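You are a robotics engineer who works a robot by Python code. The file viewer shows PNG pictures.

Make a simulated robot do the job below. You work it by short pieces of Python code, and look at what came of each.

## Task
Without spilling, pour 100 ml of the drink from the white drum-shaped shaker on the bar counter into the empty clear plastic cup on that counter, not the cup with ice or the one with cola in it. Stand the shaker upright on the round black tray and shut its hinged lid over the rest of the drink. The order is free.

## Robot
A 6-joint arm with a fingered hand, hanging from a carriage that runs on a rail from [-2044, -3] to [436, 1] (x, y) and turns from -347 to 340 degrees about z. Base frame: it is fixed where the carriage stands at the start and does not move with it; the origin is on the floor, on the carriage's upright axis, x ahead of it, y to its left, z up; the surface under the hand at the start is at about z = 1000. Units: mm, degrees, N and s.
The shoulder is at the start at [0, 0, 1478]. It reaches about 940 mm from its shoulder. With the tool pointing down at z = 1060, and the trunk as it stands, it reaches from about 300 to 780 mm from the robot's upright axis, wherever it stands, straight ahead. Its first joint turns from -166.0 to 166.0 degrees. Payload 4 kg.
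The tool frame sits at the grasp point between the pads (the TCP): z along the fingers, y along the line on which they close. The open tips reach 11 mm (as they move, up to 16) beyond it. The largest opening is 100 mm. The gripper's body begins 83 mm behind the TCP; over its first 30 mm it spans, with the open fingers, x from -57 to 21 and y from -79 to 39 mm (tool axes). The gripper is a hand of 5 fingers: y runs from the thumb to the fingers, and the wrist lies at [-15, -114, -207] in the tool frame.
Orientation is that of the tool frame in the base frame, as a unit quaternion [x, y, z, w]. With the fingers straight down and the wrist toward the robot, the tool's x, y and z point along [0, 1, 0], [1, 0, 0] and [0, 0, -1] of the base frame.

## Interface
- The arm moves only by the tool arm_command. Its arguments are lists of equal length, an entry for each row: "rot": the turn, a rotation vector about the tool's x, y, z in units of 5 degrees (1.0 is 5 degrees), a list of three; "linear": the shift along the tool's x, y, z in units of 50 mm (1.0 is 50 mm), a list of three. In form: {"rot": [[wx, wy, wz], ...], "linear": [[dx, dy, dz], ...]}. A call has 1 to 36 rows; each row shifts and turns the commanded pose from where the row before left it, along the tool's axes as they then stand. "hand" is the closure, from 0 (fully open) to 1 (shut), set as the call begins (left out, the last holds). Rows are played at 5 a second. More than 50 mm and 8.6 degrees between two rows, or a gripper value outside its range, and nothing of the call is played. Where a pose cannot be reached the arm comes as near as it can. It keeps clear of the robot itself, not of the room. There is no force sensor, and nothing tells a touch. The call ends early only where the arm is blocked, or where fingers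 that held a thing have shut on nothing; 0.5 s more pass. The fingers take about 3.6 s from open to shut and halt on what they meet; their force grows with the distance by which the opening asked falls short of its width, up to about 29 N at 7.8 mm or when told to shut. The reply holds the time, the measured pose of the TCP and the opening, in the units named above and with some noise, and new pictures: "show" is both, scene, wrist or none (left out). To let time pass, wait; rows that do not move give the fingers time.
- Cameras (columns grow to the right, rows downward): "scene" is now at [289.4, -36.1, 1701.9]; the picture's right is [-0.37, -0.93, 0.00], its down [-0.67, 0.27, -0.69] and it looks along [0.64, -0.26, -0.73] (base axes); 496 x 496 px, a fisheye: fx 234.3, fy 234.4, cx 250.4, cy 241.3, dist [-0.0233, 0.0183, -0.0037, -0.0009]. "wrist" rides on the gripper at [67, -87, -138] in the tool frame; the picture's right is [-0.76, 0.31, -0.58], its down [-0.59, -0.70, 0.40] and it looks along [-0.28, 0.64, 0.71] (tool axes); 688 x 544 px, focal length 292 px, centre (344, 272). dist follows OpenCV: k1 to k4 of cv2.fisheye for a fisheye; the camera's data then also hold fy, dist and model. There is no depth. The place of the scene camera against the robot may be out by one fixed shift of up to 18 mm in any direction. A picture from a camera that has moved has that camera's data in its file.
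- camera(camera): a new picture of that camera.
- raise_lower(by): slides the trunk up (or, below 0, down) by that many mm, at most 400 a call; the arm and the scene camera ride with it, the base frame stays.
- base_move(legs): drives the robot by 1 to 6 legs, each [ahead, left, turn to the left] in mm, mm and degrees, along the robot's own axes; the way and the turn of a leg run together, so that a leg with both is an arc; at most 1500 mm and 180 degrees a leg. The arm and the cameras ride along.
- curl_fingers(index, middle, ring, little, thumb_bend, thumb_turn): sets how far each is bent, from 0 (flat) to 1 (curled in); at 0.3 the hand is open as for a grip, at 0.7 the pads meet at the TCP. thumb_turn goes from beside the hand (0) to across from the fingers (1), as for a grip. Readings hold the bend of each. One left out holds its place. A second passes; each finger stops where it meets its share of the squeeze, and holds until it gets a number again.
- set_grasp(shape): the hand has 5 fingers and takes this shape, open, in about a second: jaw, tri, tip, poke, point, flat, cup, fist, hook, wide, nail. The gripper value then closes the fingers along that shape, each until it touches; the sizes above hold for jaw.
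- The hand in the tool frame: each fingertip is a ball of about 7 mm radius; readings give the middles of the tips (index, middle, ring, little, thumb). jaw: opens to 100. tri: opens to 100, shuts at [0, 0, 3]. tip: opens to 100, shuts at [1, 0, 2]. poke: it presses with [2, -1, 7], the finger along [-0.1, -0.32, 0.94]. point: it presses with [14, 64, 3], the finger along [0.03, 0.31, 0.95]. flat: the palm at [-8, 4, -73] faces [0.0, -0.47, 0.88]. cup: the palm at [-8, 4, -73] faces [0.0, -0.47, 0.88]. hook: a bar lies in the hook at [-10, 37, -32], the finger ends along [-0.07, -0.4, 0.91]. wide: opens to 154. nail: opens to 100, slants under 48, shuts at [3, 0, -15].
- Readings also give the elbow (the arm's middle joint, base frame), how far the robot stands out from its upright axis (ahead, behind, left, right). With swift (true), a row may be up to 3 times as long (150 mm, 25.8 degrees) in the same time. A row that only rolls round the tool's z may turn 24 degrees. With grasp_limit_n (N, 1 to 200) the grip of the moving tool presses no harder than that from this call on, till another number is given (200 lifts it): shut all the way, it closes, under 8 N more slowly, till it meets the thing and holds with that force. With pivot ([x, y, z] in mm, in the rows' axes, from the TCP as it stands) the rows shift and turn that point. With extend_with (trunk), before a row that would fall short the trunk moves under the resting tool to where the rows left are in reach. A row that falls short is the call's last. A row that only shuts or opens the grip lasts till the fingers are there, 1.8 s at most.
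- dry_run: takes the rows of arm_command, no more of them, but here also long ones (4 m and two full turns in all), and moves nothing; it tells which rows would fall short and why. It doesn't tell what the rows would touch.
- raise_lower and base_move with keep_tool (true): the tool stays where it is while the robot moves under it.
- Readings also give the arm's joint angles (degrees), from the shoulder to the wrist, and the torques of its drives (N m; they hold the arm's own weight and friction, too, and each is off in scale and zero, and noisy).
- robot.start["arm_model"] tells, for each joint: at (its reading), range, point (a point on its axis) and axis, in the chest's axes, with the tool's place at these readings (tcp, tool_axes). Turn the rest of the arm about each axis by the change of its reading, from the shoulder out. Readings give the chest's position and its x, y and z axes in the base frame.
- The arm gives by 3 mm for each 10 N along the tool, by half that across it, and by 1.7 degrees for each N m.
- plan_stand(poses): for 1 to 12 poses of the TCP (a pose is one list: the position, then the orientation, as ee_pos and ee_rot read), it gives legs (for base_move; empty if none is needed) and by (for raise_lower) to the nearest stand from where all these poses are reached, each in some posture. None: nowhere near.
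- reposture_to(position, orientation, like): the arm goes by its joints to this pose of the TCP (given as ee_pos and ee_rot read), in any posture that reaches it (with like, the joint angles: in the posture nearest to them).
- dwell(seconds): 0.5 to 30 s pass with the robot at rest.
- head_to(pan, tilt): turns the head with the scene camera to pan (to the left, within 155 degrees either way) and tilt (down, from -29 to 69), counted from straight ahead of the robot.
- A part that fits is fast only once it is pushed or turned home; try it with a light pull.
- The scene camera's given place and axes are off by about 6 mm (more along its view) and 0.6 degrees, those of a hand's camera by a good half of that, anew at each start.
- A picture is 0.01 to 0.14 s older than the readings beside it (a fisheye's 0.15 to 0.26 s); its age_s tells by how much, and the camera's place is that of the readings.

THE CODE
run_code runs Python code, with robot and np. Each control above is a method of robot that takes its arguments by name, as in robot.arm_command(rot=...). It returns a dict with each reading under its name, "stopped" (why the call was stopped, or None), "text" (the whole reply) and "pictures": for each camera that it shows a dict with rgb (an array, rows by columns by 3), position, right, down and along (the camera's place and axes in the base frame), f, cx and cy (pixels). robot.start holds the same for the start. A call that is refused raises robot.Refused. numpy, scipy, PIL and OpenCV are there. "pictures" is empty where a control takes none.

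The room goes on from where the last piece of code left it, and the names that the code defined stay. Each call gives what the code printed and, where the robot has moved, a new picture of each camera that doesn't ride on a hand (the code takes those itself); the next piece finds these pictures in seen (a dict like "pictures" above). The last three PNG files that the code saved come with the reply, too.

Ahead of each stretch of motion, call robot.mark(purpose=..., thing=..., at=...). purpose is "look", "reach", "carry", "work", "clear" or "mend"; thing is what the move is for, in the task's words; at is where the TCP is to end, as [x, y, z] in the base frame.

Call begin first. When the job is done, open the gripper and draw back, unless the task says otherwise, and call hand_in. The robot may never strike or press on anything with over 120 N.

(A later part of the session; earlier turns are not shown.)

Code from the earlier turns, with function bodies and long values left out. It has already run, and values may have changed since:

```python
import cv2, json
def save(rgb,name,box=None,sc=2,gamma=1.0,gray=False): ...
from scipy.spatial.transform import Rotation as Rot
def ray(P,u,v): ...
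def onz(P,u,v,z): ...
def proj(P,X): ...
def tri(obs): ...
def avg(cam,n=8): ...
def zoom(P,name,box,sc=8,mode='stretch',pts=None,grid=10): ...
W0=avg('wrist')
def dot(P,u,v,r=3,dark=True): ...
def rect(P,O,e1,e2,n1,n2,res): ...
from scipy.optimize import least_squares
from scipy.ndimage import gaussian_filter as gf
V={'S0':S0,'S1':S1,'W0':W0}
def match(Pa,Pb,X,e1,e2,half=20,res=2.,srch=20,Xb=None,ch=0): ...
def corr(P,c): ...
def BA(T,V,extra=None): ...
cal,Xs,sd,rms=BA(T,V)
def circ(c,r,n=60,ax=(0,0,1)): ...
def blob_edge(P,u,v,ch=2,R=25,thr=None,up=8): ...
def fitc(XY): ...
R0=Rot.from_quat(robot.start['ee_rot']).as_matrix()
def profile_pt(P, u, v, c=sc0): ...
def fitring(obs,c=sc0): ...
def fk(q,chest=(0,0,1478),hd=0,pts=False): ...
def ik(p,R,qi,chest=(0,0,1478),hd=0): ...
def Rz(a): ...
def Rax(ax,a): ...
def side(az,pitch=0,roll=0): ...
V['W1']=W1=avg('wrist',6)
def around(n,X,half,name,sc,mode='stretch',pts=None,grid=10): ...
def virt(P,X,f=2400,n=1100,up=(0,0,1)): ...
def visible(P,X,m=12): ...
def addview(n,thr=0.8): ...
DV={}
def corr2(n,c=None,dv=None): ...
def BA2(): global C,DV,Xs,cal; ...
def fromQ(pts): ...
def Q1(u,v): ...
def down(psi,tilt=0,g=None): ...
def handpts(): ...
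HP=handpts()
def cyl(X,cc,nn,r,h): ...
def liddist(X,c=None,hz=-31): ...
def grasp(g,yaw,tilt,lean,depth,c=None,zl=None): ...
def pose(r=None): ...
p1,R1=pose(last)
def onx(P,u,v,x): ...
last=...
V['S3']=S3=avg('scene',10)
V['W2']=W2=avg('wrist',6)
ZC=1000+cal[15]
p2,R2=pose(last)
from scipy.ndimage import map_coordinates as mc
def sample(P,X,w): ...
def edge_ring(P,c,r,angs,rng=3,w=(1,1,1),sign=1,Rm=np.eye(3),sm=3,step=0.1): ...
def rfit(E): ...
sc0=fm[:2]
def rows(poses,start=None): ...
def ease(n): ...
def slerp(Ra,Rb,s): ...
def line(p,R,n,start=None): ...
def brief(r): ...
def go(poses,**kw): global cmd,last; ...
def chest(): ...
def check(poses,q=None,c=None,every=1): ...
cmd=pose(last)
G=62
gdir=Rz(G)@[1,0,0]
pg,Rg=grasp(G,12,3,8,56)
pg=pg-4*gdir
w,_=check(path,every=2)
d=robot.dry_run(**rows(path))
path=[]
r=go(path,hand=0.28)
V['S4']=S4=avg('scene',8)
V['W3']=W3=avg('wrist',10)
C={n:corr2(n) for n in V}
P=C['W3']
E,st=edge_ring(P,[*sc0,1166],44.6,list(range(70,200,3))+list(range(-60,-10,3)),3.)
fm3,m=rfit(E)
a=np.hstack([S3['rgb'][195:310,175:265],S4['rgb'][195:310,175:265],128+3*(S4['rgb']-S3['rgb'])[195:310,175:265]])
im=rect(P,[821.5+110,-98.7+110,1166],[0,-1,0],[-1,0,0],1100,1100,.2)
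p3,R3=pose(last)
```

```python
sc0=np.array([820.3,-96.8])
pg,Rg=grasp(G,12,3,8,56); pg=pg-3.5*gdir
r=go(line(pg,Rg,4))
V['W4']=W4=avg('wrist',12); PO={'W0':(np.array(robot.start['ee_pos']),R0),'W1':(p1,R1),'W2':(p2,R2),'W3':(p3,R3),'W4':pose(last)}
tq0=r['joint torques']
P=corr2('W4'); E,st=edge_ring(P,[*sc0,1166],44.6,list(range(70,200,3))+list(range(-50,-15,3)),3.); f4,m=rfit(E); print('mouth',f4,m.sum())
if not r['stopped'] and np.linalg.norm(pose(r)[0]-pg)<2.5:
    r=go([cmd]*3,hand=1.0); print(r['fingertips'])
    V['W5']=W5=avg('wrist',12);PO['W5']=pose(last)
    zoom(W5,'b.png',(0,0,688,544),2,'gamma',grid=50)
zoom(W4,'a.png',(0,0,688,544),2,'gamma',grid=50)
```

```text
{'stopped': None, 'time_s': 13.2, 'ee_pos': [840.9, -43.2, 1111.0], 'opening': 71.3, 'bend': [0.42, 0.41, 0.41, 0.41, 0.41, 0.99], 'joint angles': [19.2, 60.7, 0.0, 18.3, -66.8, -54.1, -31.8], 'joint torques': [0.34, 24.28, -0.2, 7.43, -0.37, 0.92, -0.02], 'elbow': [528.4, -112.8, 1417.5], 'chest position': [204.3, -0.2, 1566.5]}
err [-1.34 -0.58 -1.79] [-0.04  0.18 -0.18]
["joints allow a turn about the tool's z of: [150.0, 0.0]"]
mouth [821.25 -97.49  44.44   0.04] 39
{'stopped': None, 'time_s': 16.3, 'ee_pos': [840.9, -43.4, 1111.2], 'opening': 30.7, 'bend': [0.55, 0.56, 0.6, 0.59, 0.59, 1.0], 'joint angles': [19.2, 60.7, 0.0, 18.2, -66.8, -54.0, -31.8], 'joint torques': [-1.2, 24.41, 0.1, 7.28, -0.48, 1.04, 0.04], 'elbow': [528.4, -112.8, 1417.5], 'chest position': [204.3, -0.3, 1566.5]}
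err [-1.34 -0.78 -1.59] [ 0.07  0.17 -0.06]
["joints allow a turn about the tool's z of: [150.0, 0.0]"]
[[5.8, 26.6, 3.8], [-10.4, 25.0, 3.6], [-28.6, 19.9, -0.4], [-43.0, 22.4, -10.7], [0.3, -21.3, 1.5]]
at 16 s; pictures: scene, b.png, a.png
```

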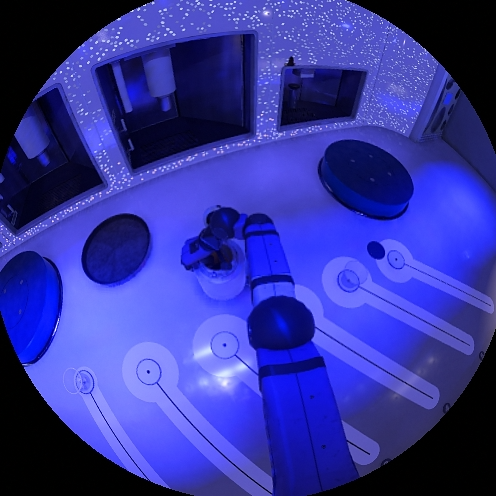

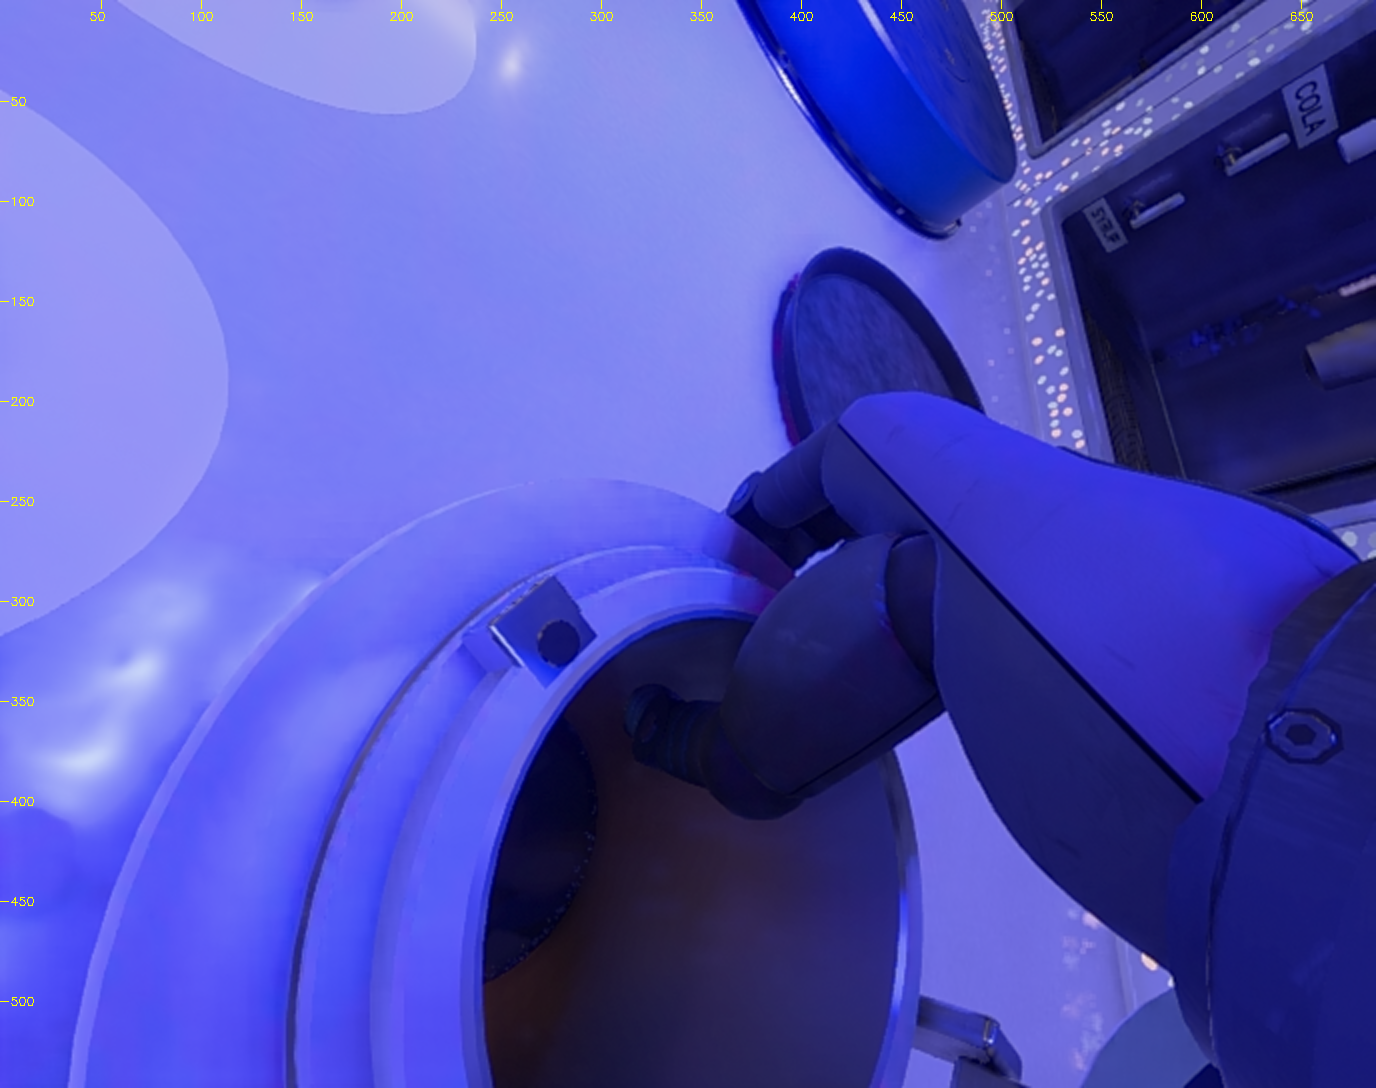

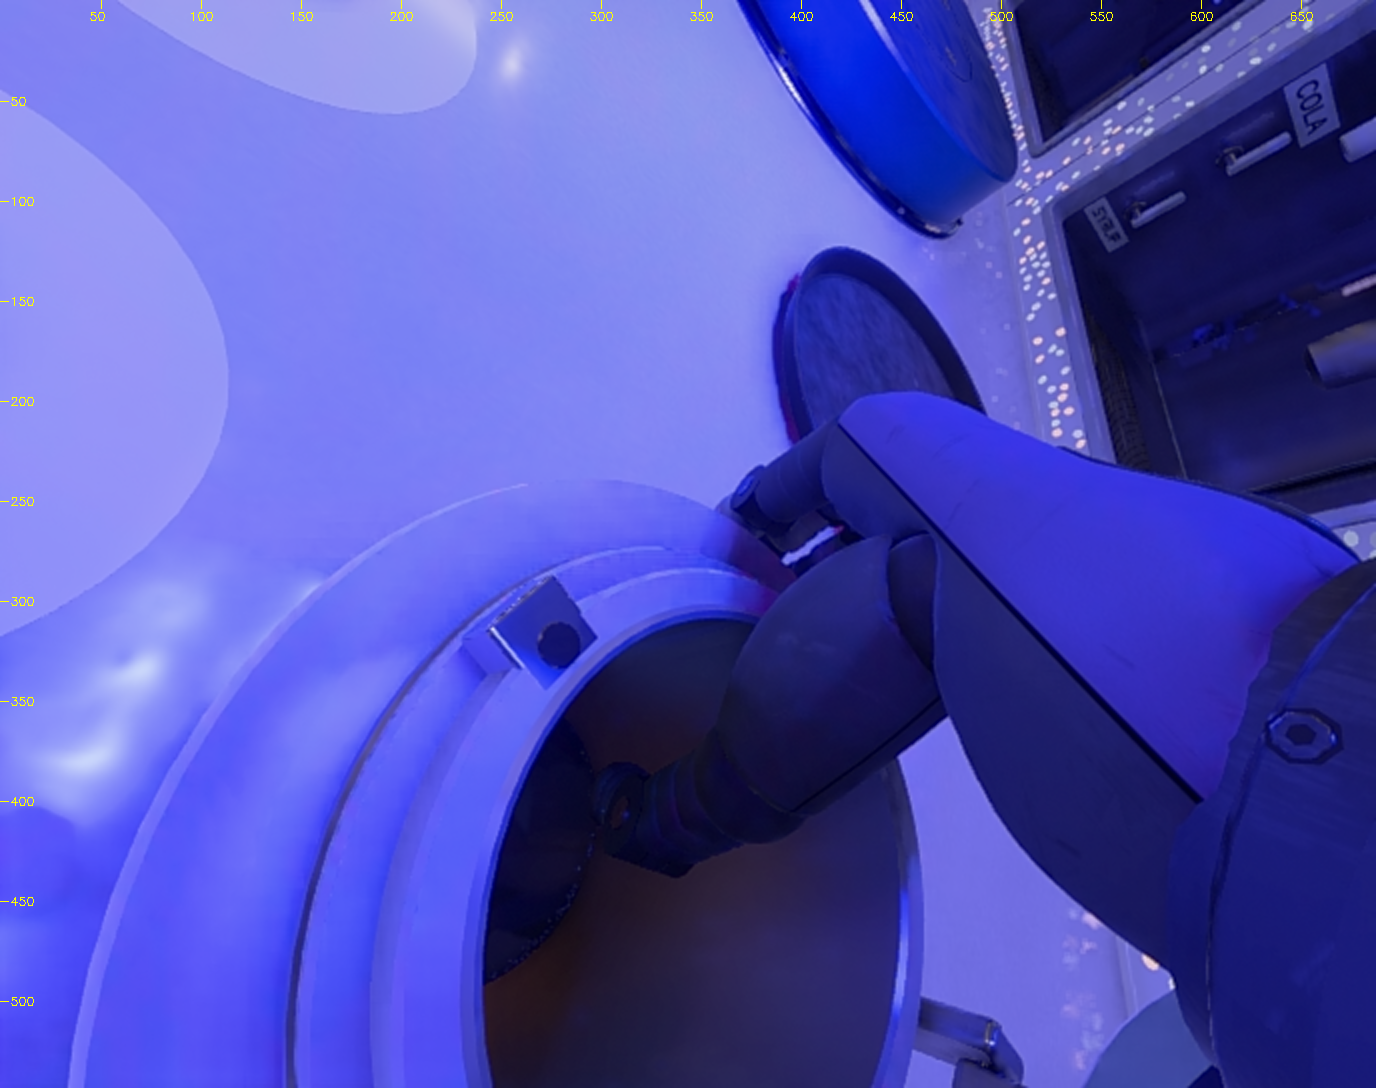

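```python
Bs=[PO[n][1].T@np.array([V[n]['right'],V[n]['down'],V[n]['along']]).T for n in PO]
Bm=Rot.from_matrix(Bs).mean().as_matrix(); print([np.degrees(Rot.from_matrix(Bm.T@b).as_rotvec()) for b in Bs]); print([PO[n][1].T@(V[n]['position']-PO[n][0]) for n in PO])
WN=corr(dict(position=np.array([66.7,-87.2,-137.7]),right=Bm[:,0],down=Bm[:,1],along=Bm[:,2],f=291.6,cx=344.,cy=272.),cal)
def wcam(rgb,po):
    p,R=po; Q=dict(WN,rgb=rgb); Q['position']=p+R@WN['position']
    for k in('right','down','along'):Q[k]=R@WN[k]
    return Q
P=wcam(W5['rgb'],PO['W5'])
E,st=edge_ring(P,[*sc0,1166],44.6,list(range(70,200,3))+list(range(-50,-15,3)),3.); f5,m=rfit(E); print('mouth',f5,m.sum(),P['position'])
im=rect(P,[f5[0]+110,f5[1]+110,1166],[0,-1,0],[-1,0,0],1100,1100,.2); zoom(dict(rgb=np.clip(im,0,255)),'a.png',(150,250,800,1050),2,'gamma',grid=50)
a=np.hstack([V[n]['rgb'][340:500,200:320] for n in('W3','W5')]); zoom(dict(rgb=a*[5,8,3.5]),'b.png',(0,0,240,160),6,None,grid=0)
zoom(dict(rgb=W2['rgb']*[4,6,3]),'c.png',(130,330,300,500),6,None)
```

```text
[array([0.07, 0.04, 0.  ]), array([ 0.02,  0.09, -0.07]), array([-0.01,  0.  ,  0.11]), array([ 0.03, -0.14, -0.14]), array([-0.  , -0.01,  0.04]), array([-0.11,  0.01,  0.07])]
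[array([  64.7 ,  -87.5 , -138.49]), array([  64.94,  -87.88, -136.28]), array([  66.31,  -89.9 , -136.65]), array([  67.42,  -86.63, -137.55]), array([  64.96,  -87.49, -136.85]), array([  65.1 ,  -87.27, -136.89])]
mouth [820.25 -96.74  44.75   0.04] 39 [ 739.81  -93.34 1245.33]
at 16 s; pictures: a.png, b.png, c.png
```

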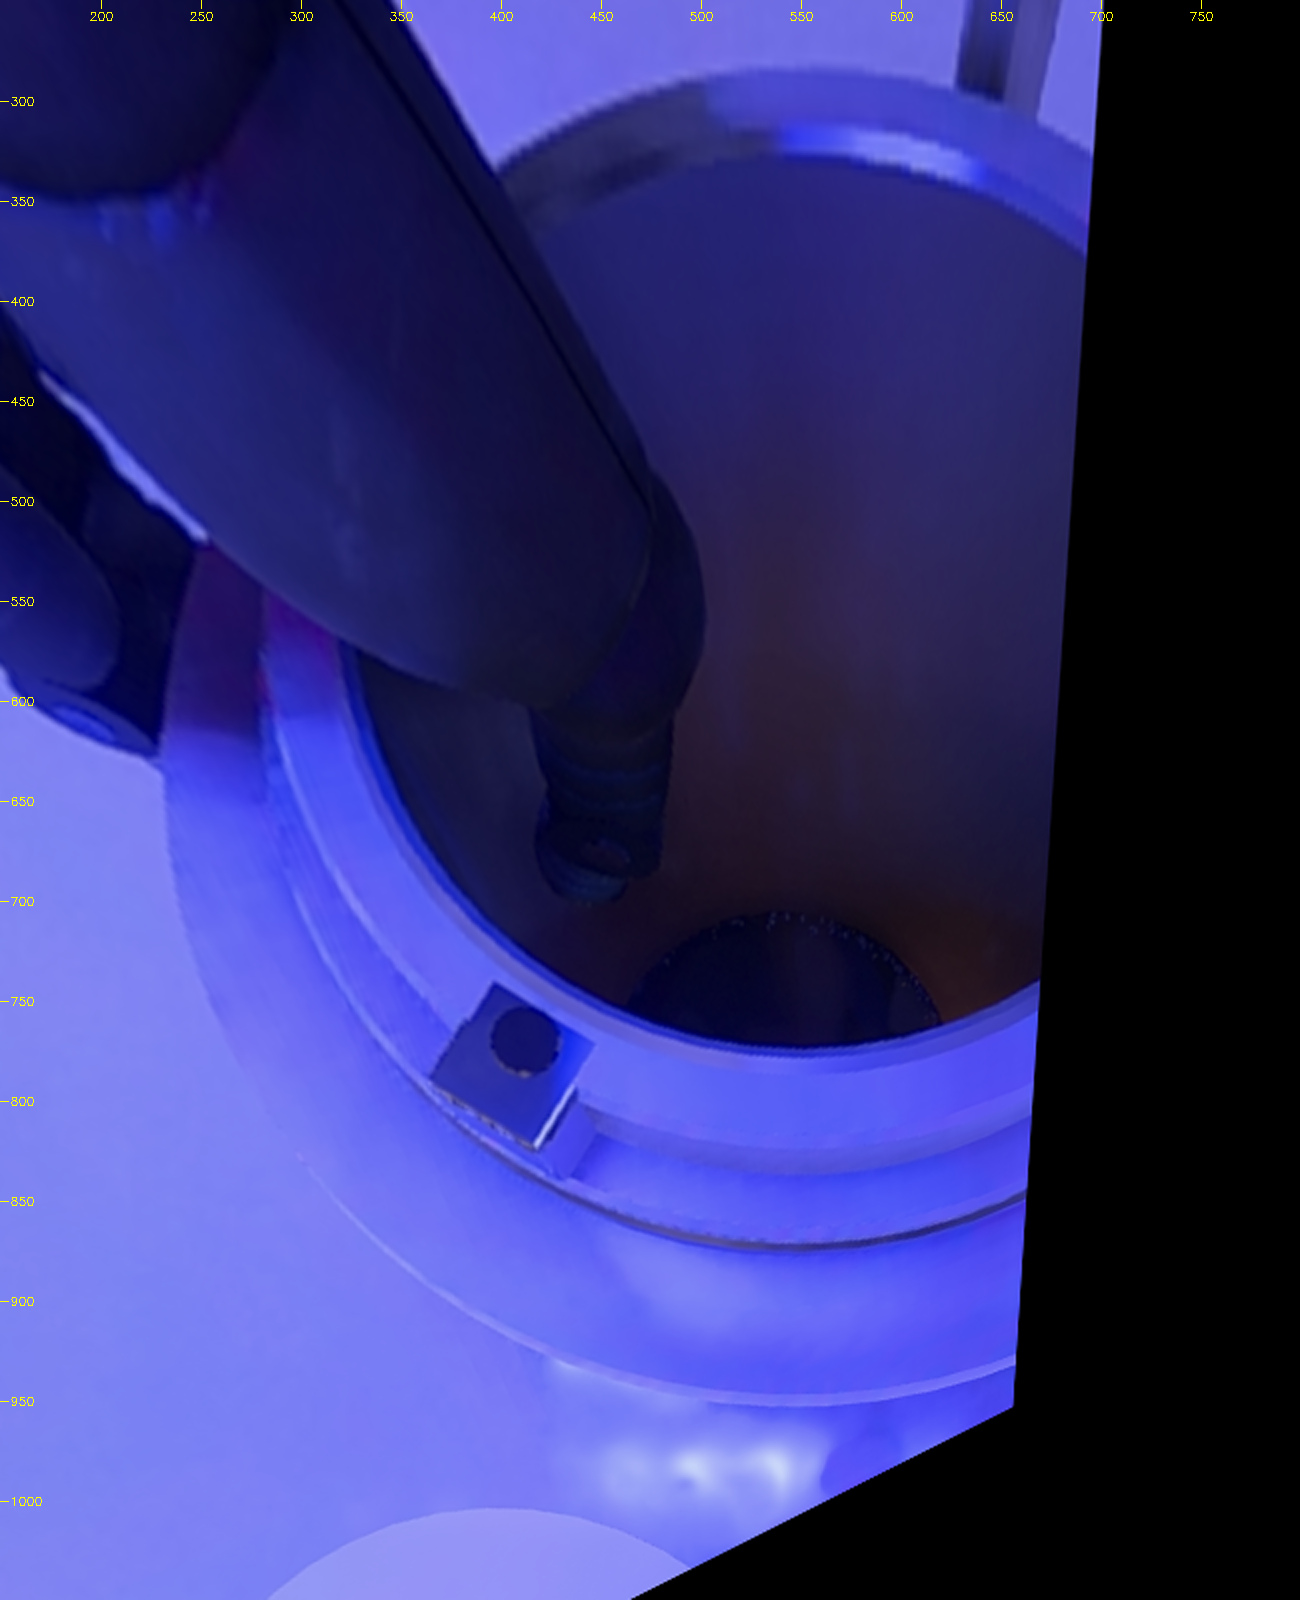

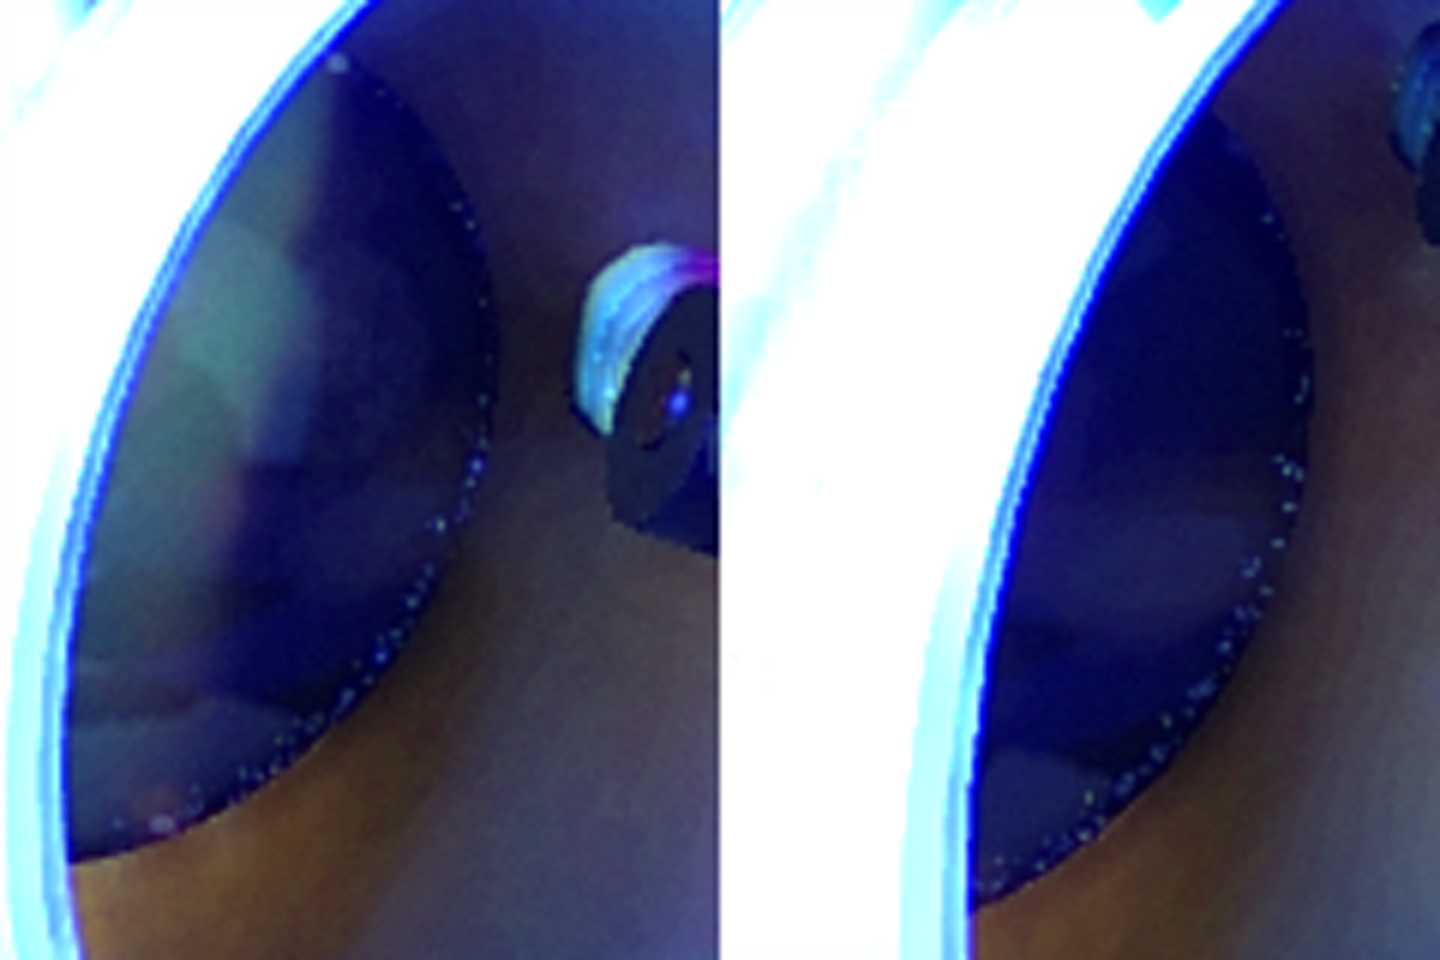

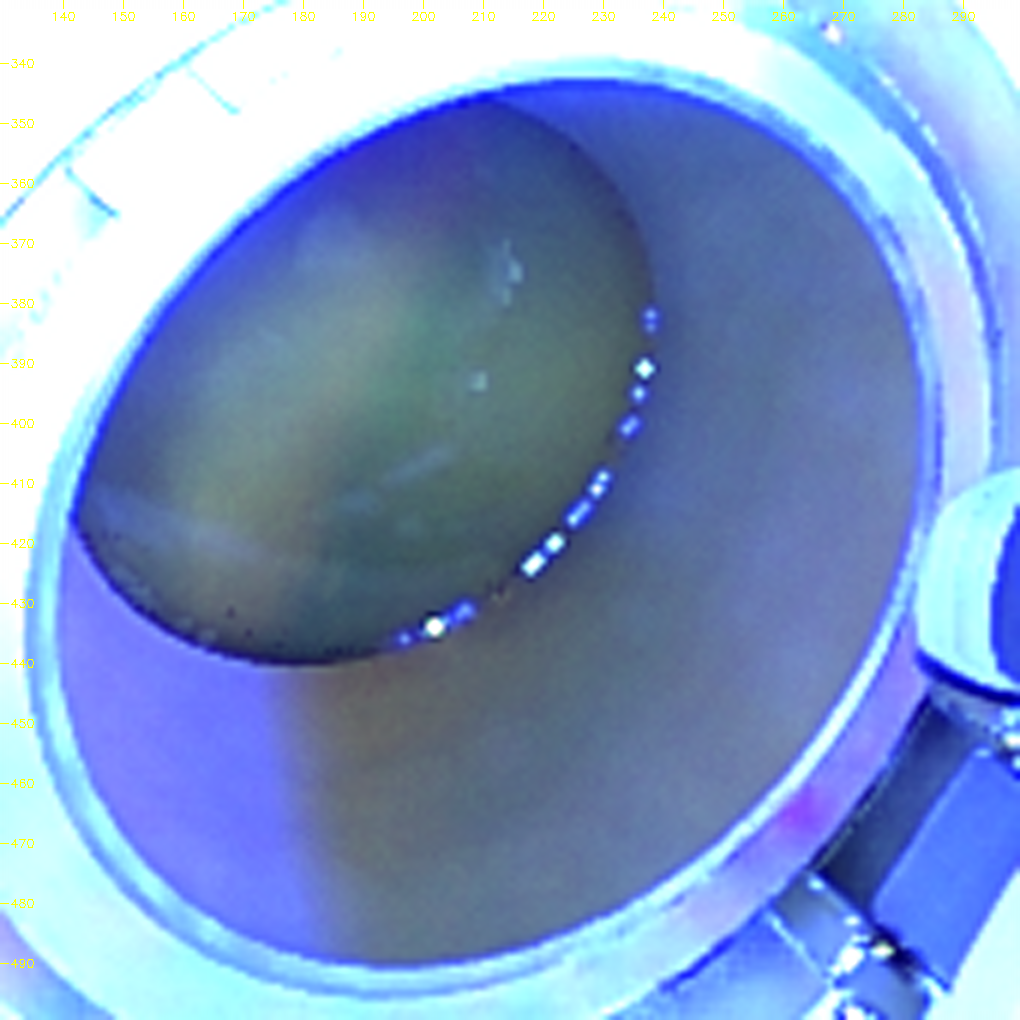

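```python
LQ={}
for n,angs,ma in(('W2',list(range(-150,-72,3))+list(range(20,70,3)),range(0,360,5)),('W3',range(-75,70,3),list(range(70,200,3))+list(range(-50,-10,3))),('W5',range(-62,50,3),list(range(105,205,3))+list(range(-35,5,3)))):
    P=wcam(V[n]['rgb'],PO[n])
    E,st=edge_ring(P,[*sc0,1166],44.6,ma,2.8); f,m=rfit(E)
    E,st=edge_ring(P,[*f[:2],1166],f[2],ma,1.); f,m=rfit(E)
    E,st=edge_ring(P,[*f[:2],1046],44.6,angs,4,w=(1,0,-.2)); 
    # outlier cut by smoothness
    rr=np.hypot(*(E[:,:2]-f[:2]).T); co=np.polyfit(list(angs),rr,2); ok=np.abs(rr-np.polyval(co,list(angs)))<0.6
    uv=proj(P,E[ok]); LQ[n]=(P,uv,f)
    print(n,f,ok.sum(),len(ok),fitring([(P,uv)],f[:2]),[(z,np.mean([np.linalg.norm(onz(P,*x,z)[:2]-f[:2]) for x in uv]).round(2)) for z in(1040,1045,1050)])
P=wcam(W5['rgb'],PO['W5']); f5=LQ['W5'][2]; cam=P['position']
def conc(fo):
    k=(f5[:2]-cam[:2])@(fo[:2]-cam[:2])/np.sum((fo[:2]-cam[:2])**2); return cam[2]-(cam[2]-1166)*k-1166,fo[2]*k,cam[:2]+k*(fo[:2]-cam[:2])-f5[:2]
def ridge_ring(P,c,r,angs,rng=3,w=(1,1,1),sign=1,Rm=np.eye(3),sm=3,step=0.1):
    from scipy.ndimage import spline_filter
    out=[];st=[];rr=np.arange(r-rng,r+rng,step); g=spline_filter(np.array(P['rgb'],float)@np.array(w,float))
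    for a in angs:
        s=0
        for da in(-1.5,-.7,0,.7,1.5):
            d=Rm@(Rz(a+da)@[1,0,0]); uv=proj(P,np.array(c)+np.outer(rr,d)); s=s+mc(g,[uv[:,1],uv[:,0]],order=3,prefilter=False,mode='nearest')
        ds=sign*(gf(s,sm)-gf(s,sm*3)); i=ds[3:-3].argmax()+3; out.append(np.array(c)+rr[i]*(Rm@(Rz(a)@[1,0,0]))); st.append(ds[i])
    return np.array(out),np.array(st)
E,st=ridge_ring(P,[*f5[:2],1151],61.5,range(110,200,2),2.5,sign=-1); fo,m=rfit(E); print('collar dark',fo,m.sum(),conc(fo))
E,st=ridge_ring(P,[*f5[:2],1146],79.5,range(125,192,2),2.5,sign=1,sm=5); fo,m=rfit(E); print('shoulder light',fo,m.sum(),conc(fo))
E,st=edge_ring(P,[*f5[:2],1166],54,range(-28,32,2),1.5,w=(1,1,0)); fo,m=rfit(E); print('neck far',np.hypot(*(E[:,:2]-f5[:2]).T))
```

```text
W2 [821.46 -96.42  44.74   0.05] 26 43 (array([1045.88,   44.43]), np.float64(0.11040953321771782)) [(1040, np.float64(45.45)), (1045, np.float64(44.58)), (1050, np.float64(43.73))]
W3 [821.12 -96.88  44.91   0.05] 43 49 (array([1268.81,   79.94]), np.float64(0.0)) [(1040, np.float64(46.67)), (1045, np.float64(44.38)), (1050, np.float64(42.12))]
W5 [820.23 -96.74  44.74   0.03] 37 38 (array([1245.33,   80.49]), np.float64(1.375094910833772e-12)) [(1040, np.float64(47.15)), (1045, np.float64(44.34)), (1050, np.float64(41.56))]
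collar dark [822.27 -96.8   63.63   0.04] 38 (np.float64(1.9552827073941899), np.float64(62.06448801255094), array([0.  , 0.02]))
shoulder light [817.37 -96.31  77.04   0.04] 25 (np.float64(-2.937211171907393), np.float64(79.88979142510182), array([0.01, 0.32]))
neck far [53.5 53.6 53.1 54.7 54.9 52.8 53.4 53.4 53.4 53.3 53.3 53.4 53.4 53.3 53.3 53.3 53.4 53.4 53.4 53.3 53.3 53.3 53.3 53.3 53.3 53.3 53.3 53.3 53.3
 53.3]
at 16 s; pictures: none, as the robot has not moved
```

```python
pW,RW=PO['W5']
# drum frame: origin mouth centre, z up the axis, x toward the gripped wall
Dp0=RW.T@(np.array([*f5[:2],1166])-pW); DR0=RW.T@Rz(G)
print(Dp0)
robot.mark(purpose='carry',thing='white drum-shaped shaker',at=(pg+[0,0,35]).round().tolist())
r=go(line(pg+[0,0,35],Rg,7)); print(r['fingertips'])
V['W6']=W6=avg('wrist',10);PO['W6']=pose(last); V['S5']=S5=avg('scene',6)
zoom(W6,'b.png',(0,0,688,544),2,'gamma',grid=50,pts=proj(WN,circ(Dp0,44.74,90,DR0[:,2])))
around('S5',[830,-90,1150],60,'a.png',9,'gamma')
```

```text
[ -1.55 -61.18 -50.3 ]
{'stopped': None, 'time_s': 18.9, 'ee_pos': [841.5, -44.8, 1147.5], 'opening': 25.6, 'bend': [0.55, 0.57, 0.62, 0.59, 0.6, 1.0], 'joint angles': [19.6, 61.5, 0.0, 23.6, -75.7, -55.9, -21.6], 'joint torques': [-0.08, 30.0, 0.4, 10.19, -0.15, 1.36, -0.12], 'elbow': [526.5, -115.7, 1423.5], 'chest position': [203.9, -0.1, 1566.5]}
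err [-0.74 -2.18 -0.29] [0.16 0.05 0.07]
["joints allow a turn about the tool's z of: [60.0, 0.0]"]
[[5.8, 26.6, 3.8], [-11.0, 23.8, 3.9], [-27.2, 19.3, 0.3], [-43.0, 22.4, -10.7], [1.4, -21.8, 2.7]]
at 19 s; pictures: scene, b.png, a.png
```

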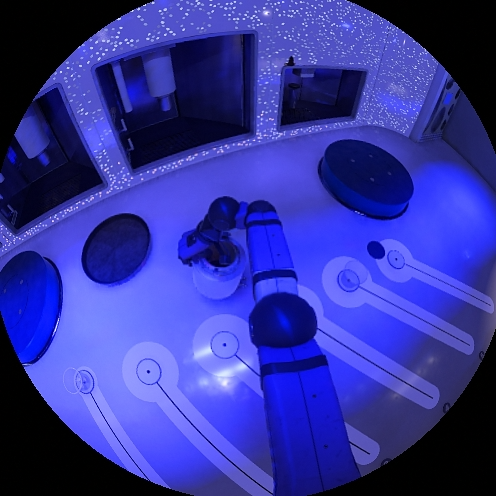

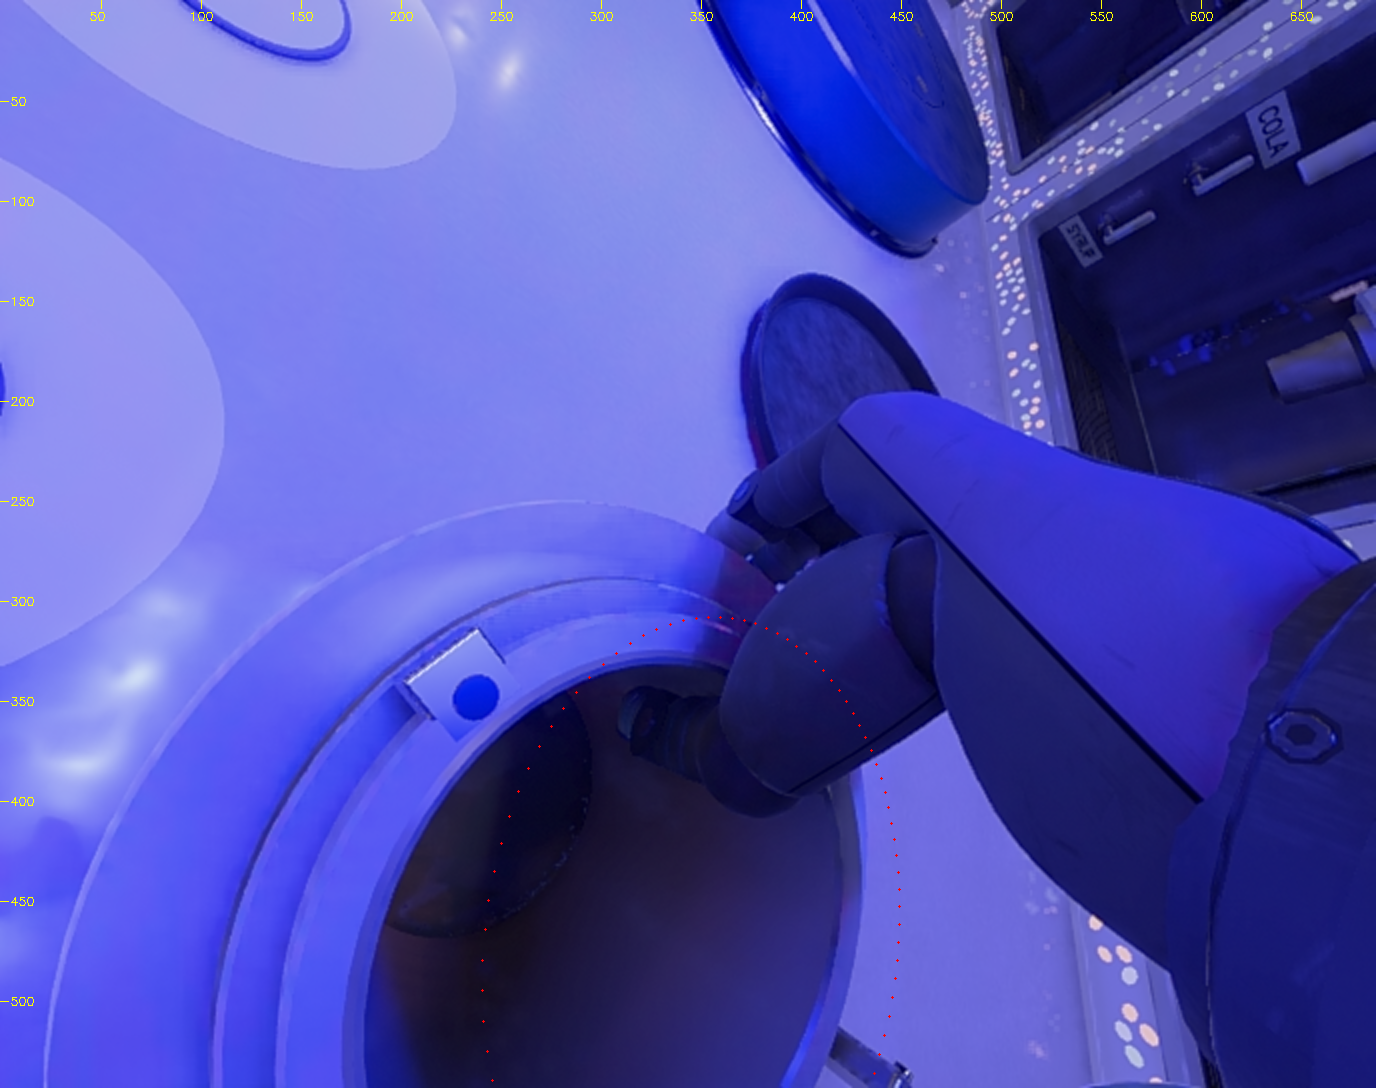

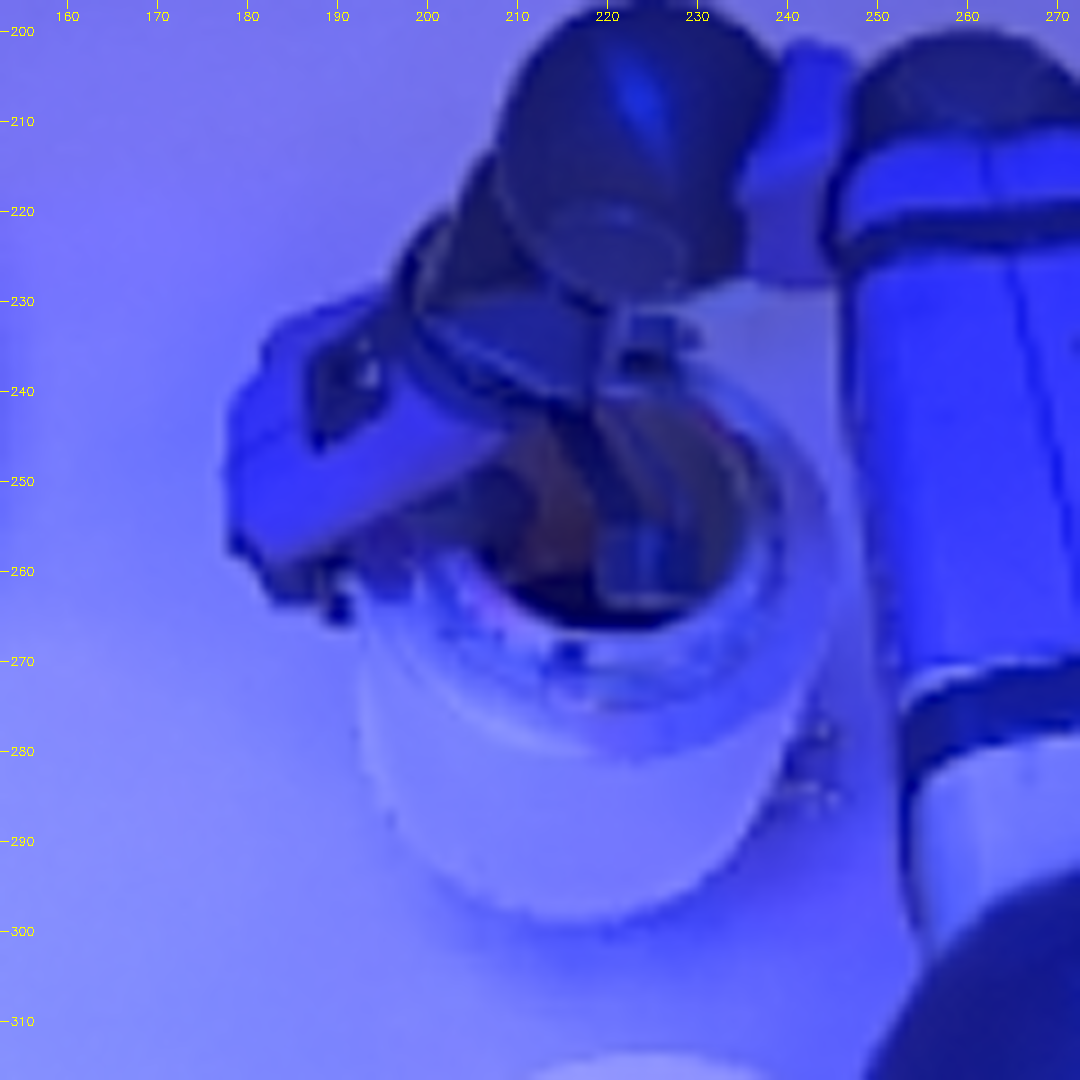

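```python
from scipy.ndimage import spline_filter
P5=wcam(W5['rgb'],PO['W5'])
def toD(X): return Rz(G).T@(np.array(X)-[*f5[:2],1166])
MAG=toD(onz(P5,278.8,321,1166.3)); print(MAG)
# mask of the hand in the wrist picture
HM=np.zeros((544,688),np.uint8); cv2.fillPoly(HM,[np.array([(350,262),(365,235),(420,198),(460,190),(688,270),(688,544),(600,544),(520,450),(472,365),(400,410),(378,414),(350,397),(305,375),(305,340),(356,345),(368,315),(385,296)])],1)
def edgepts(rgb,Dp,DR,r,z,angs,rng,w=(1,1,1),kind='edge',sign=1,sm=3):
    g=spline_filter(np.array(rgb,float)@np.array(w,float)); rr=np.arange(r-rng,r+rng,.1); out=[]
    for a in angs:
        s=0;bad=False
        for da in(-1,1,0):
            X=Dp+(np.outer(rr,Rz(a+da)@[1,0,0])+[0,0,z])@DR.T; uv=proj(WN,X)
            if uv.min()<2 or uv[:,0].max()>685 or uv[:,1].max()>541 or HM[uv[:,1].astype(int),uv[:,0].astype(int)].any(): bad=True;break
            s=s+mc(g,[uv[:,1],uv[:,0]],order=3,prefilter=False)
        if bad: continue
        if kind=='edge': ds=np.gradient(gf(np.log(np.clip(s,1,None)+150),sm)); ds=np.abs(ds) if sign==0 else sign*ds
        else: ds=sign*(gf(s,sm)-gf(s,sm*3))
        i=ds[3:-3].argmax()+3; out.append(uv[i])
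    return np.array(out).reshape(-1,2)
def wrays(uv):
    d=np.c_[(uv[:,0]-344)/291.6,(uv[:,1]-272)/291.6,np.ones(len(uv))]; return d@np.array([WN['right'],WN['down'],WN['along']])
def inD(uv,Dp,DR,z):
    o=DR.T@(WN['position']-Dp); d=wrays(np.atleast_2d(uv))@DR; return o+d*((z-o[2])/d[:,2])[:,None]
def solveD(obs,mag,Dp,DR):
    def un(x): return Dp+x[:3],DR@Rot.from_rotvec(np.radians(x[3:])).as_matrix()
    def f(x):
        p,R=un(x); r=[np.hypot(*inD(uv,p,R,z)[:,:2].T)-rad for uv,rad,z in obs if len(uv)]
        r.append((inD(mag,p,R,MAG[2])[0,:2]-MAG[:2]) if mag is not None else [x[5]]); return np.concatenate(r)
    s=least_squares(f,np.zeros(6),loss='soft_l1',f_scale=.3); s=least_squares(f,s.x,loss='cauchy',f_scale=.12); return *un(s.x),s.fun
def findmag(rgb,Dp,DR):
    best=None;g=np.array(rgb,float)
    t=np.linspace(0,2*np.pi,24,endpoint=False);u=np.c_[np.cos(t),np.sin(t),0*t]
    for dx in np.arange(-3,3.1,.25):
        for dy in np.arange(-.5,.6,.25):
            c=MAG+[dx,dy,0]; a=proj(WN,Dp+(c+3.0*u)@DR.T);b=proj(WN,Dp+(c+4.0*u)@DR.T)
            s=sum(abs(np.sum(mc(g[...,k],b.T[::-1],order=1)-mc(g[...,k],a.T[::-1],order=1))) for k in range(3))
            if best is None or s>best[0]:best=(s,c)
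    return proj(WN,Dp+DR@best[1])[0]
RING=[44.74,62.06,79.9]
def track(rgb,Dp,DR,first=3,v=True):
    for rng in(first,1.2,0.9):
        obs=[(edgepts(rgb,Dp,DR,RING[0],0,range(0,360,2),rng),RING[0],0)]
        if rng<2:
            obs+=[(edgepts(rgb,Dp,DR,RING[1],-12.7,range(50,160,3),rng,kind='ridge',sign=-1),RING[1],-12.7),(edgepts(rgb,Dp,DR,RING[2],-23.7,range(64,140,4),rng+.5,kind='ridge',sm=5),RING[2],-23.7)]
        Dp,DR,res=solveD(obs,findmag(rgb,Dp,DR) if rng<2 else None,Dp,DR)
    if v: print('track n',len(res),'inl',np.mean(np.abs(res)<.25).round(2),'med',np.median(np.abs(res)).round(3),'Dp',Dp,'rot vs start',np.degrees(Rot.from_matrix(DR0.T@DR).as_rotvec()))
    return Dp,DR
def drumpts():
    return np.vstack([circ([0,0,0],54,36),circ([0,0,-12],62,36),circ([0,0,-24],81,36),circ([0,0,-60],82,36),circ([0,0,-110],82,36),circ([0,0,-161],82,36),[[-112,y,z] for y in(-25,0,25) for z in(-110,-155)]])
DPTS=drumpts()
def dstate(po,Dp,DR):
    p,R=po; Rw=R@DR; pw=p+R@Dp; ax=Rw[:,2]; dn=Rw.T@[0,0,-1]
    print('mouth',pw,'tilt %.2f toward az %.1f; low side in drum %.1f'%(np.degrees(np.arccos(ax[2])),np.degrees(np.arctan2(ax[1],ax[0])),np.degrees(np.arctan2(dn[1],dn[0]))%360),'lowest',(DPTS@Rw.T+pw)[:,2].min().round(1))
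    return pw,Rw
track(W5['rgb'],Dp0,DR0)
lip=np.array([(350,333),(320,331.5),(285,339),(250,357),(215,398),(192,450),(182,510),(391,538),(411,480),(420,430)],float)
col=np.array([(300,289),(250,301),(200,342),(150,395),(120,455),(107,520)],float)
Dp,DR,res=solveD([(lip,44.74,0),(col,62.06,-12.7)],np.array([237.7,348.5]),Dp0,DR0); print(res)
Dp,DR=track(W6['rgb'],Dp,DR); pw,Rw=dstate(PO['W6'],Dp,DR)
tp=(np.array(last['fingertips'])-Dp)@DR; print(np.c_[np.hypot(tp[:,0],tp[:,1]),np.degrees(np.arctan2(tp[:,1],tp[:,0])),tp[:,2]])
def showD(rgb,name,extra=None): 
    X=np.vstack([circ([0,0,0],RING[0],90),circ([0,0,-12.7],RING[1],90),circ([0,0,-23.7],RING[2],90),circ(MAG,3.5,12)]+([extra] if extra is not None else []))
    zoom(dict(rgb=rgb),name,(0,200,500,544),3,'gamma',grid=50,pts=proj(WN,Dp+X@DR.T))
showD(W6['rgb'],'a.png')
```

```text
[ 3.44 51.95  0.3 ]
track n 140 inl 0.9 med 0.003 Dp [ -1.58 -61.22 -50.35] rot vs start [ 0.21 -0.17  0.05]
[ 0.06 -0.51  0.02  1.09  0.57 -0.05  0.07 -0.   -1.07  2.01  0.01 -0.3  -3.01 -1.12 -0.01  0.91 -0.   -1.34]
track n 144 inl 0.8 med 0.1 Dp [  3.11 -70.41 -35.43] rot vs start [  0.99 -11.63  -1.3 ]
mouth [ 815.23 -107.45 1187.6 ] tilt 11.81 toward az -114.1; low side in drum 185.1 lowest 1012.6
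[[ 82.29  12.28 -64.7 ]
 [ 81.97   0.48 -62.47]
 [ 84.12 -10.51 -56.28]
 [ 96.5  -16.98 -45.17]
 [ 36.6    4.61 -49.8 ]]
at 19 s; pictures: a.png
```

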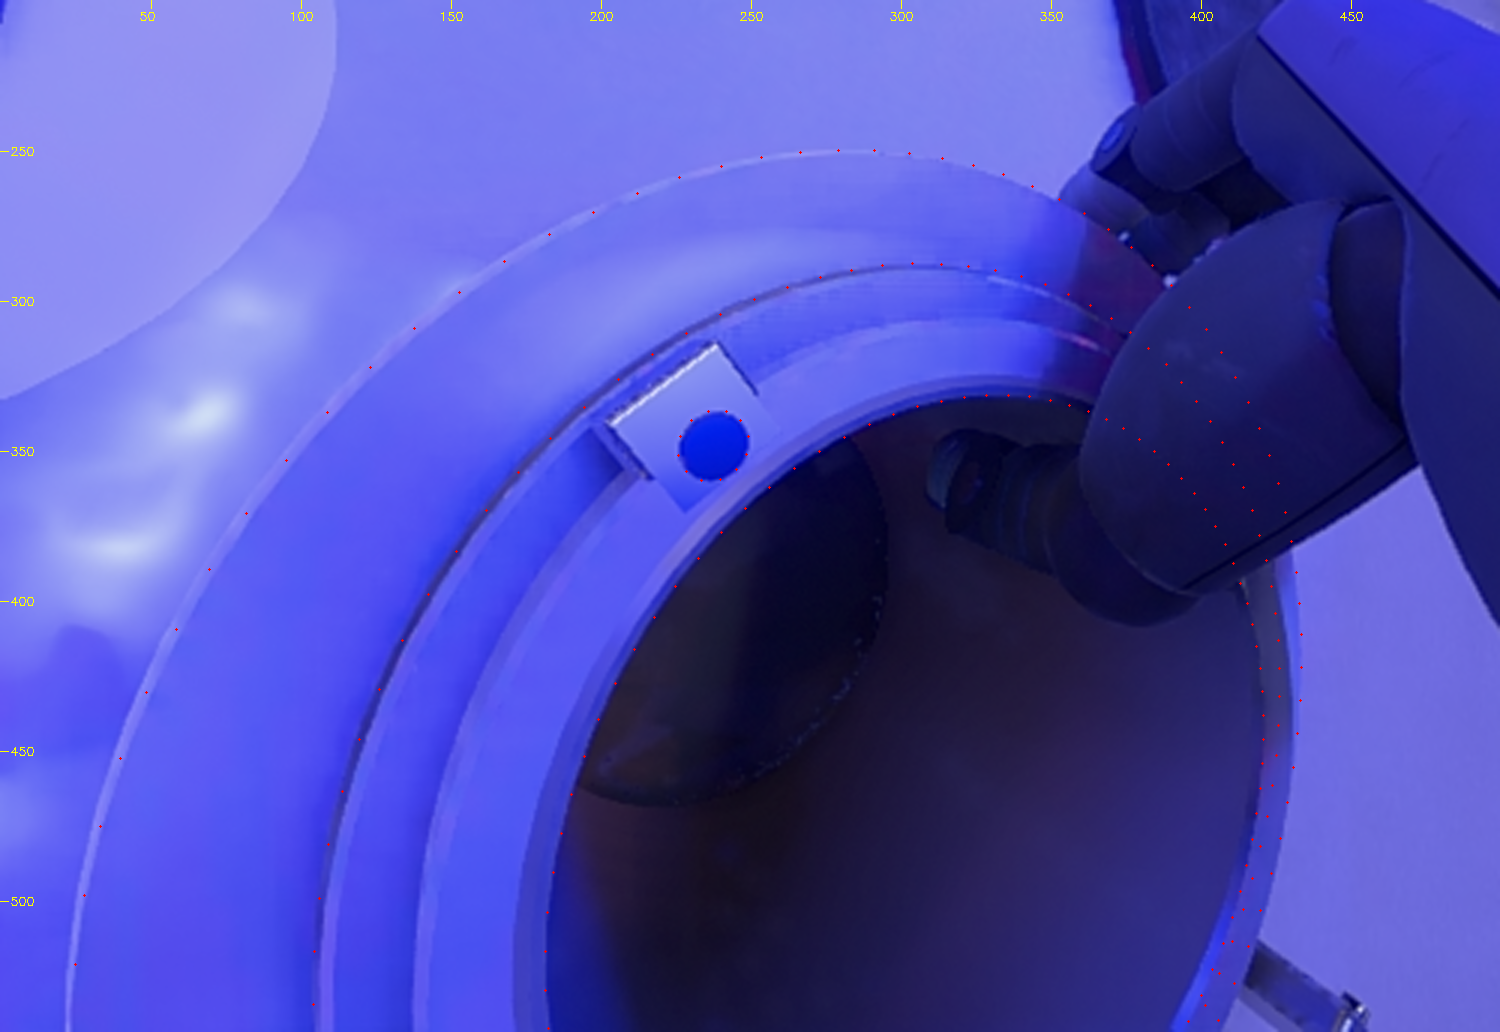

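```python
for o in([(C['S0'],236,271.7),(C['S1'],387.5,315.5),(C['S2'],252,266)],[(C['S0'],234,277.7),(C['S1'],383.3,319.5),(C['S2'],251,273)]):
    X,e=tri(o); print(toD(X),e)
def drumpts():
    return np.vstack([circ([0,0,0],54,72),circ([0,0,-12],62,72)]+[circ([0,0,z],81,72) for z in np.linspace(-23,-161,15)]+[[[-x,y,z] for y in(-25,0,25) for z in(-105,-130,-158) for x in(95,115)]]+[circ([-5,-85,76],56,24,(0,1,.17))])
DPTS=drumpts()
CUP=np.array([610.3,-509.]); ZR=1076.
def cupdist(X): return cyl(X,np.r_[CUP,(ZC+ZR)/2],np.array([0,0,1.]),46.5,(ZR-ZC)/2).min()
ROLL=4 # low side at 180+ROLL in the drum frame (a little toward the hinge)
LIP=Rz(ROLL)@[-44.6,0,0]
def dpose(gp,th,lip):
    Rw=Rz(gp)@Rax([0,1,0],-th)@Rz(-ROLL); return np.array(lip)-Rw@LIP,Rw
def tool(pw,Rw): R=Rw@DR.T; return pw-R@Dp,R
def segd(a,b,X):
    t=np.clip((X-a)@(b-a)/((b-a)@(b-a)),0,1); return np.linalg.norm(X-a-np.outer(t,b-a),axis=1)
def cupview(q,pw,Rw,pan=-70):
    p,R,Pj=fk(q,*chest(),pts=True); cam=np.array([404+5,-7,1772.])+78*(Rz(pan)@[1,0,0]); out=[]
    for X in np.vstack([circ([*CUP,1032],37,12)]):
        L=X+np.outer(np.linspace(0,1,200),cam-X)
        d=min(segd(Pj[1],Pj[2],L).min()-50,segd(Pj[2],Pj[3],L).min()-45,segd(Pj[3],Pj[4],L).min()-42,segd(Pj[4],p+R@[-15,20,-60],L).min()-40,segd(p+R@[67,-87,-138],p+R@[0,-60,-130],L).min()-22,cyl(L,pw-80*Rw[:,2],Rw[:,2],80,81).min())
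        out.append(round(d))
    return out
for gp in(0,-15,-30,-45):
    q=np.array([60,60,0,40,-30,0,0.])
    for th,back,z in((50,25,1205),(70,12,1150),(75,10,1138),(82,10,1130)):
        pw_,Rw_=dpose(gp,th,np.r_[CUP,z]+back*(Rz(gp)@[1,0,0])); p,R=tool(pw_,Rw_); q,e=ik(p,R,q,*chest()); X=DPTS@Rw_.T+pw_
        print(gp,th,q.round(),round(e,1),'cup',round(cupdist(X)),round(cupdist(HP@R.T+p)),'floor',round(X[:,2].min()-ZC),'elb',fk(q,*chest(),pts=True)[2][2].round(),cupview(q,pw_,Rw_) if th>70 else '')
```

```text
[-101.2   -10.15 -155.39] [array([-0. ,  0.2]), array([0.5, 0.4]), array([-0.8, -0.1])]
[ -99.68   15.35 -155.63] [array([ 0.6, -0.1]), array([ 0.1, -0.1]), array([-0.6,  0.3])]
0 50 [ 64.  52.   0.  43. -65. -21.  -7.] 0.0 cup 16 212 floor 44 elb [ 343. -284. 1368.] 
0 70 [ 69.  50.   0.  26. -69.   6. -24.] 0.0 cup 22 141 floor 24 elb [ 313. -290. 1359.] 
0 75 [ 70.  52.   0.  17. -72.  13. -31.] 6.4 cup 14 126 floor 23 elb [ 309. -299. 1369.] [-2, -12, -6, 6, 1, -5, -2, 11, 24, 35, 24, 11]
0 82 [ 71.  49.   0.  19. -74.  19. -33.] 17.6 cup 12 111 floor 32 elb [ 301. -290. 1353.] [-7, -7, 1, 13, 2, -6, -5, 7, 21, 32, 19, 4]
-15 50 [ 62.  44.   0.  59. -50. -27.  -2.] 0.0 cup 16 212 floor 44 elb [ 339. -252. 1327.] 
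-15 70 [ 66.  35.   0.  58. -50.  -0. -10.] 0.0 cup 22 141 floor 24 elb [ 301. -222. 1283.] 
-15 75 [ 67.  34.   0.  54. -51.   8. -13.] 0.0 cup 14 126 floor 23 elb [ 296. -220. 1280.] [-2, -7, -16, -14, 0, 0, 6, 19, 19, 14, 8, 3]
-15 82 [ 68.  34.   0.  48. -54.  18. -18.] 0.0 cup 12 111 floor 32 elb [ 292. -224. 1281.] [-14, -17, -17, -3, 4, 0, 3, 16, 20, 11, 0, -11]
-30 50 [ 58.  39.   0.  68. -31. -33.  -3.] 0.0 cup 16 212 floor 44 elb [ 342. -224. 1302.] 
-30 70 [ 61.  28.   0.  70. -30.  -5.  -8.] 0.0 cup 22 141 floor 24 elb [ 302. -180. 1255.] 
-30 75 [ 62.  26.   0.  68. -31.   3. -10.] 0.0 cup 14 126 floor 23 elb [ 296. -173. 1249.] [20, 13, 4, -10, -21, -12, -9, -6, 0, 6, 13, 18]
-30 82 [ 63.  25.   0.  65. -32.  14. -12.] 0.0 cup 12 111 floor 32 elb [ 291. -168. 1245.] [8, 2, -9, -20, -8, 1, 3, -2, -7, -9, -2, 7]
-45 50 [ 53.  37.   0.  72.  -9. -37.  -9.] 0.0 cup 16 212 floor 44 elb [ 353. -202. 1290.] 
-45 70 [ 54.  24.   0.  75.  -8.  -8. -10.] 0.0 cup 22 141 floor 24 elb [ 312. -151. 1243.] 
-45 75 [ 55.  22.   0.  74.  -8.   1. -11.] 0.0 cup 14 126 floor 23 elb [ 305. -143. 1237.] [-10, -16, -15, -8, -5, -11, -10, -3, 9, 23, 14, 0]
-45 82 [ 55.  21.   0.  71.  -9.  12. -11.] 0.0 cup 12 111 floor 32 elb [ 299. -135. 1232.] [-15, -21, -20, -12, -20, -18, -19, -17, -5, 10, 11, -3]
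at 19 s; pictures: none, as the robot has not moved
```

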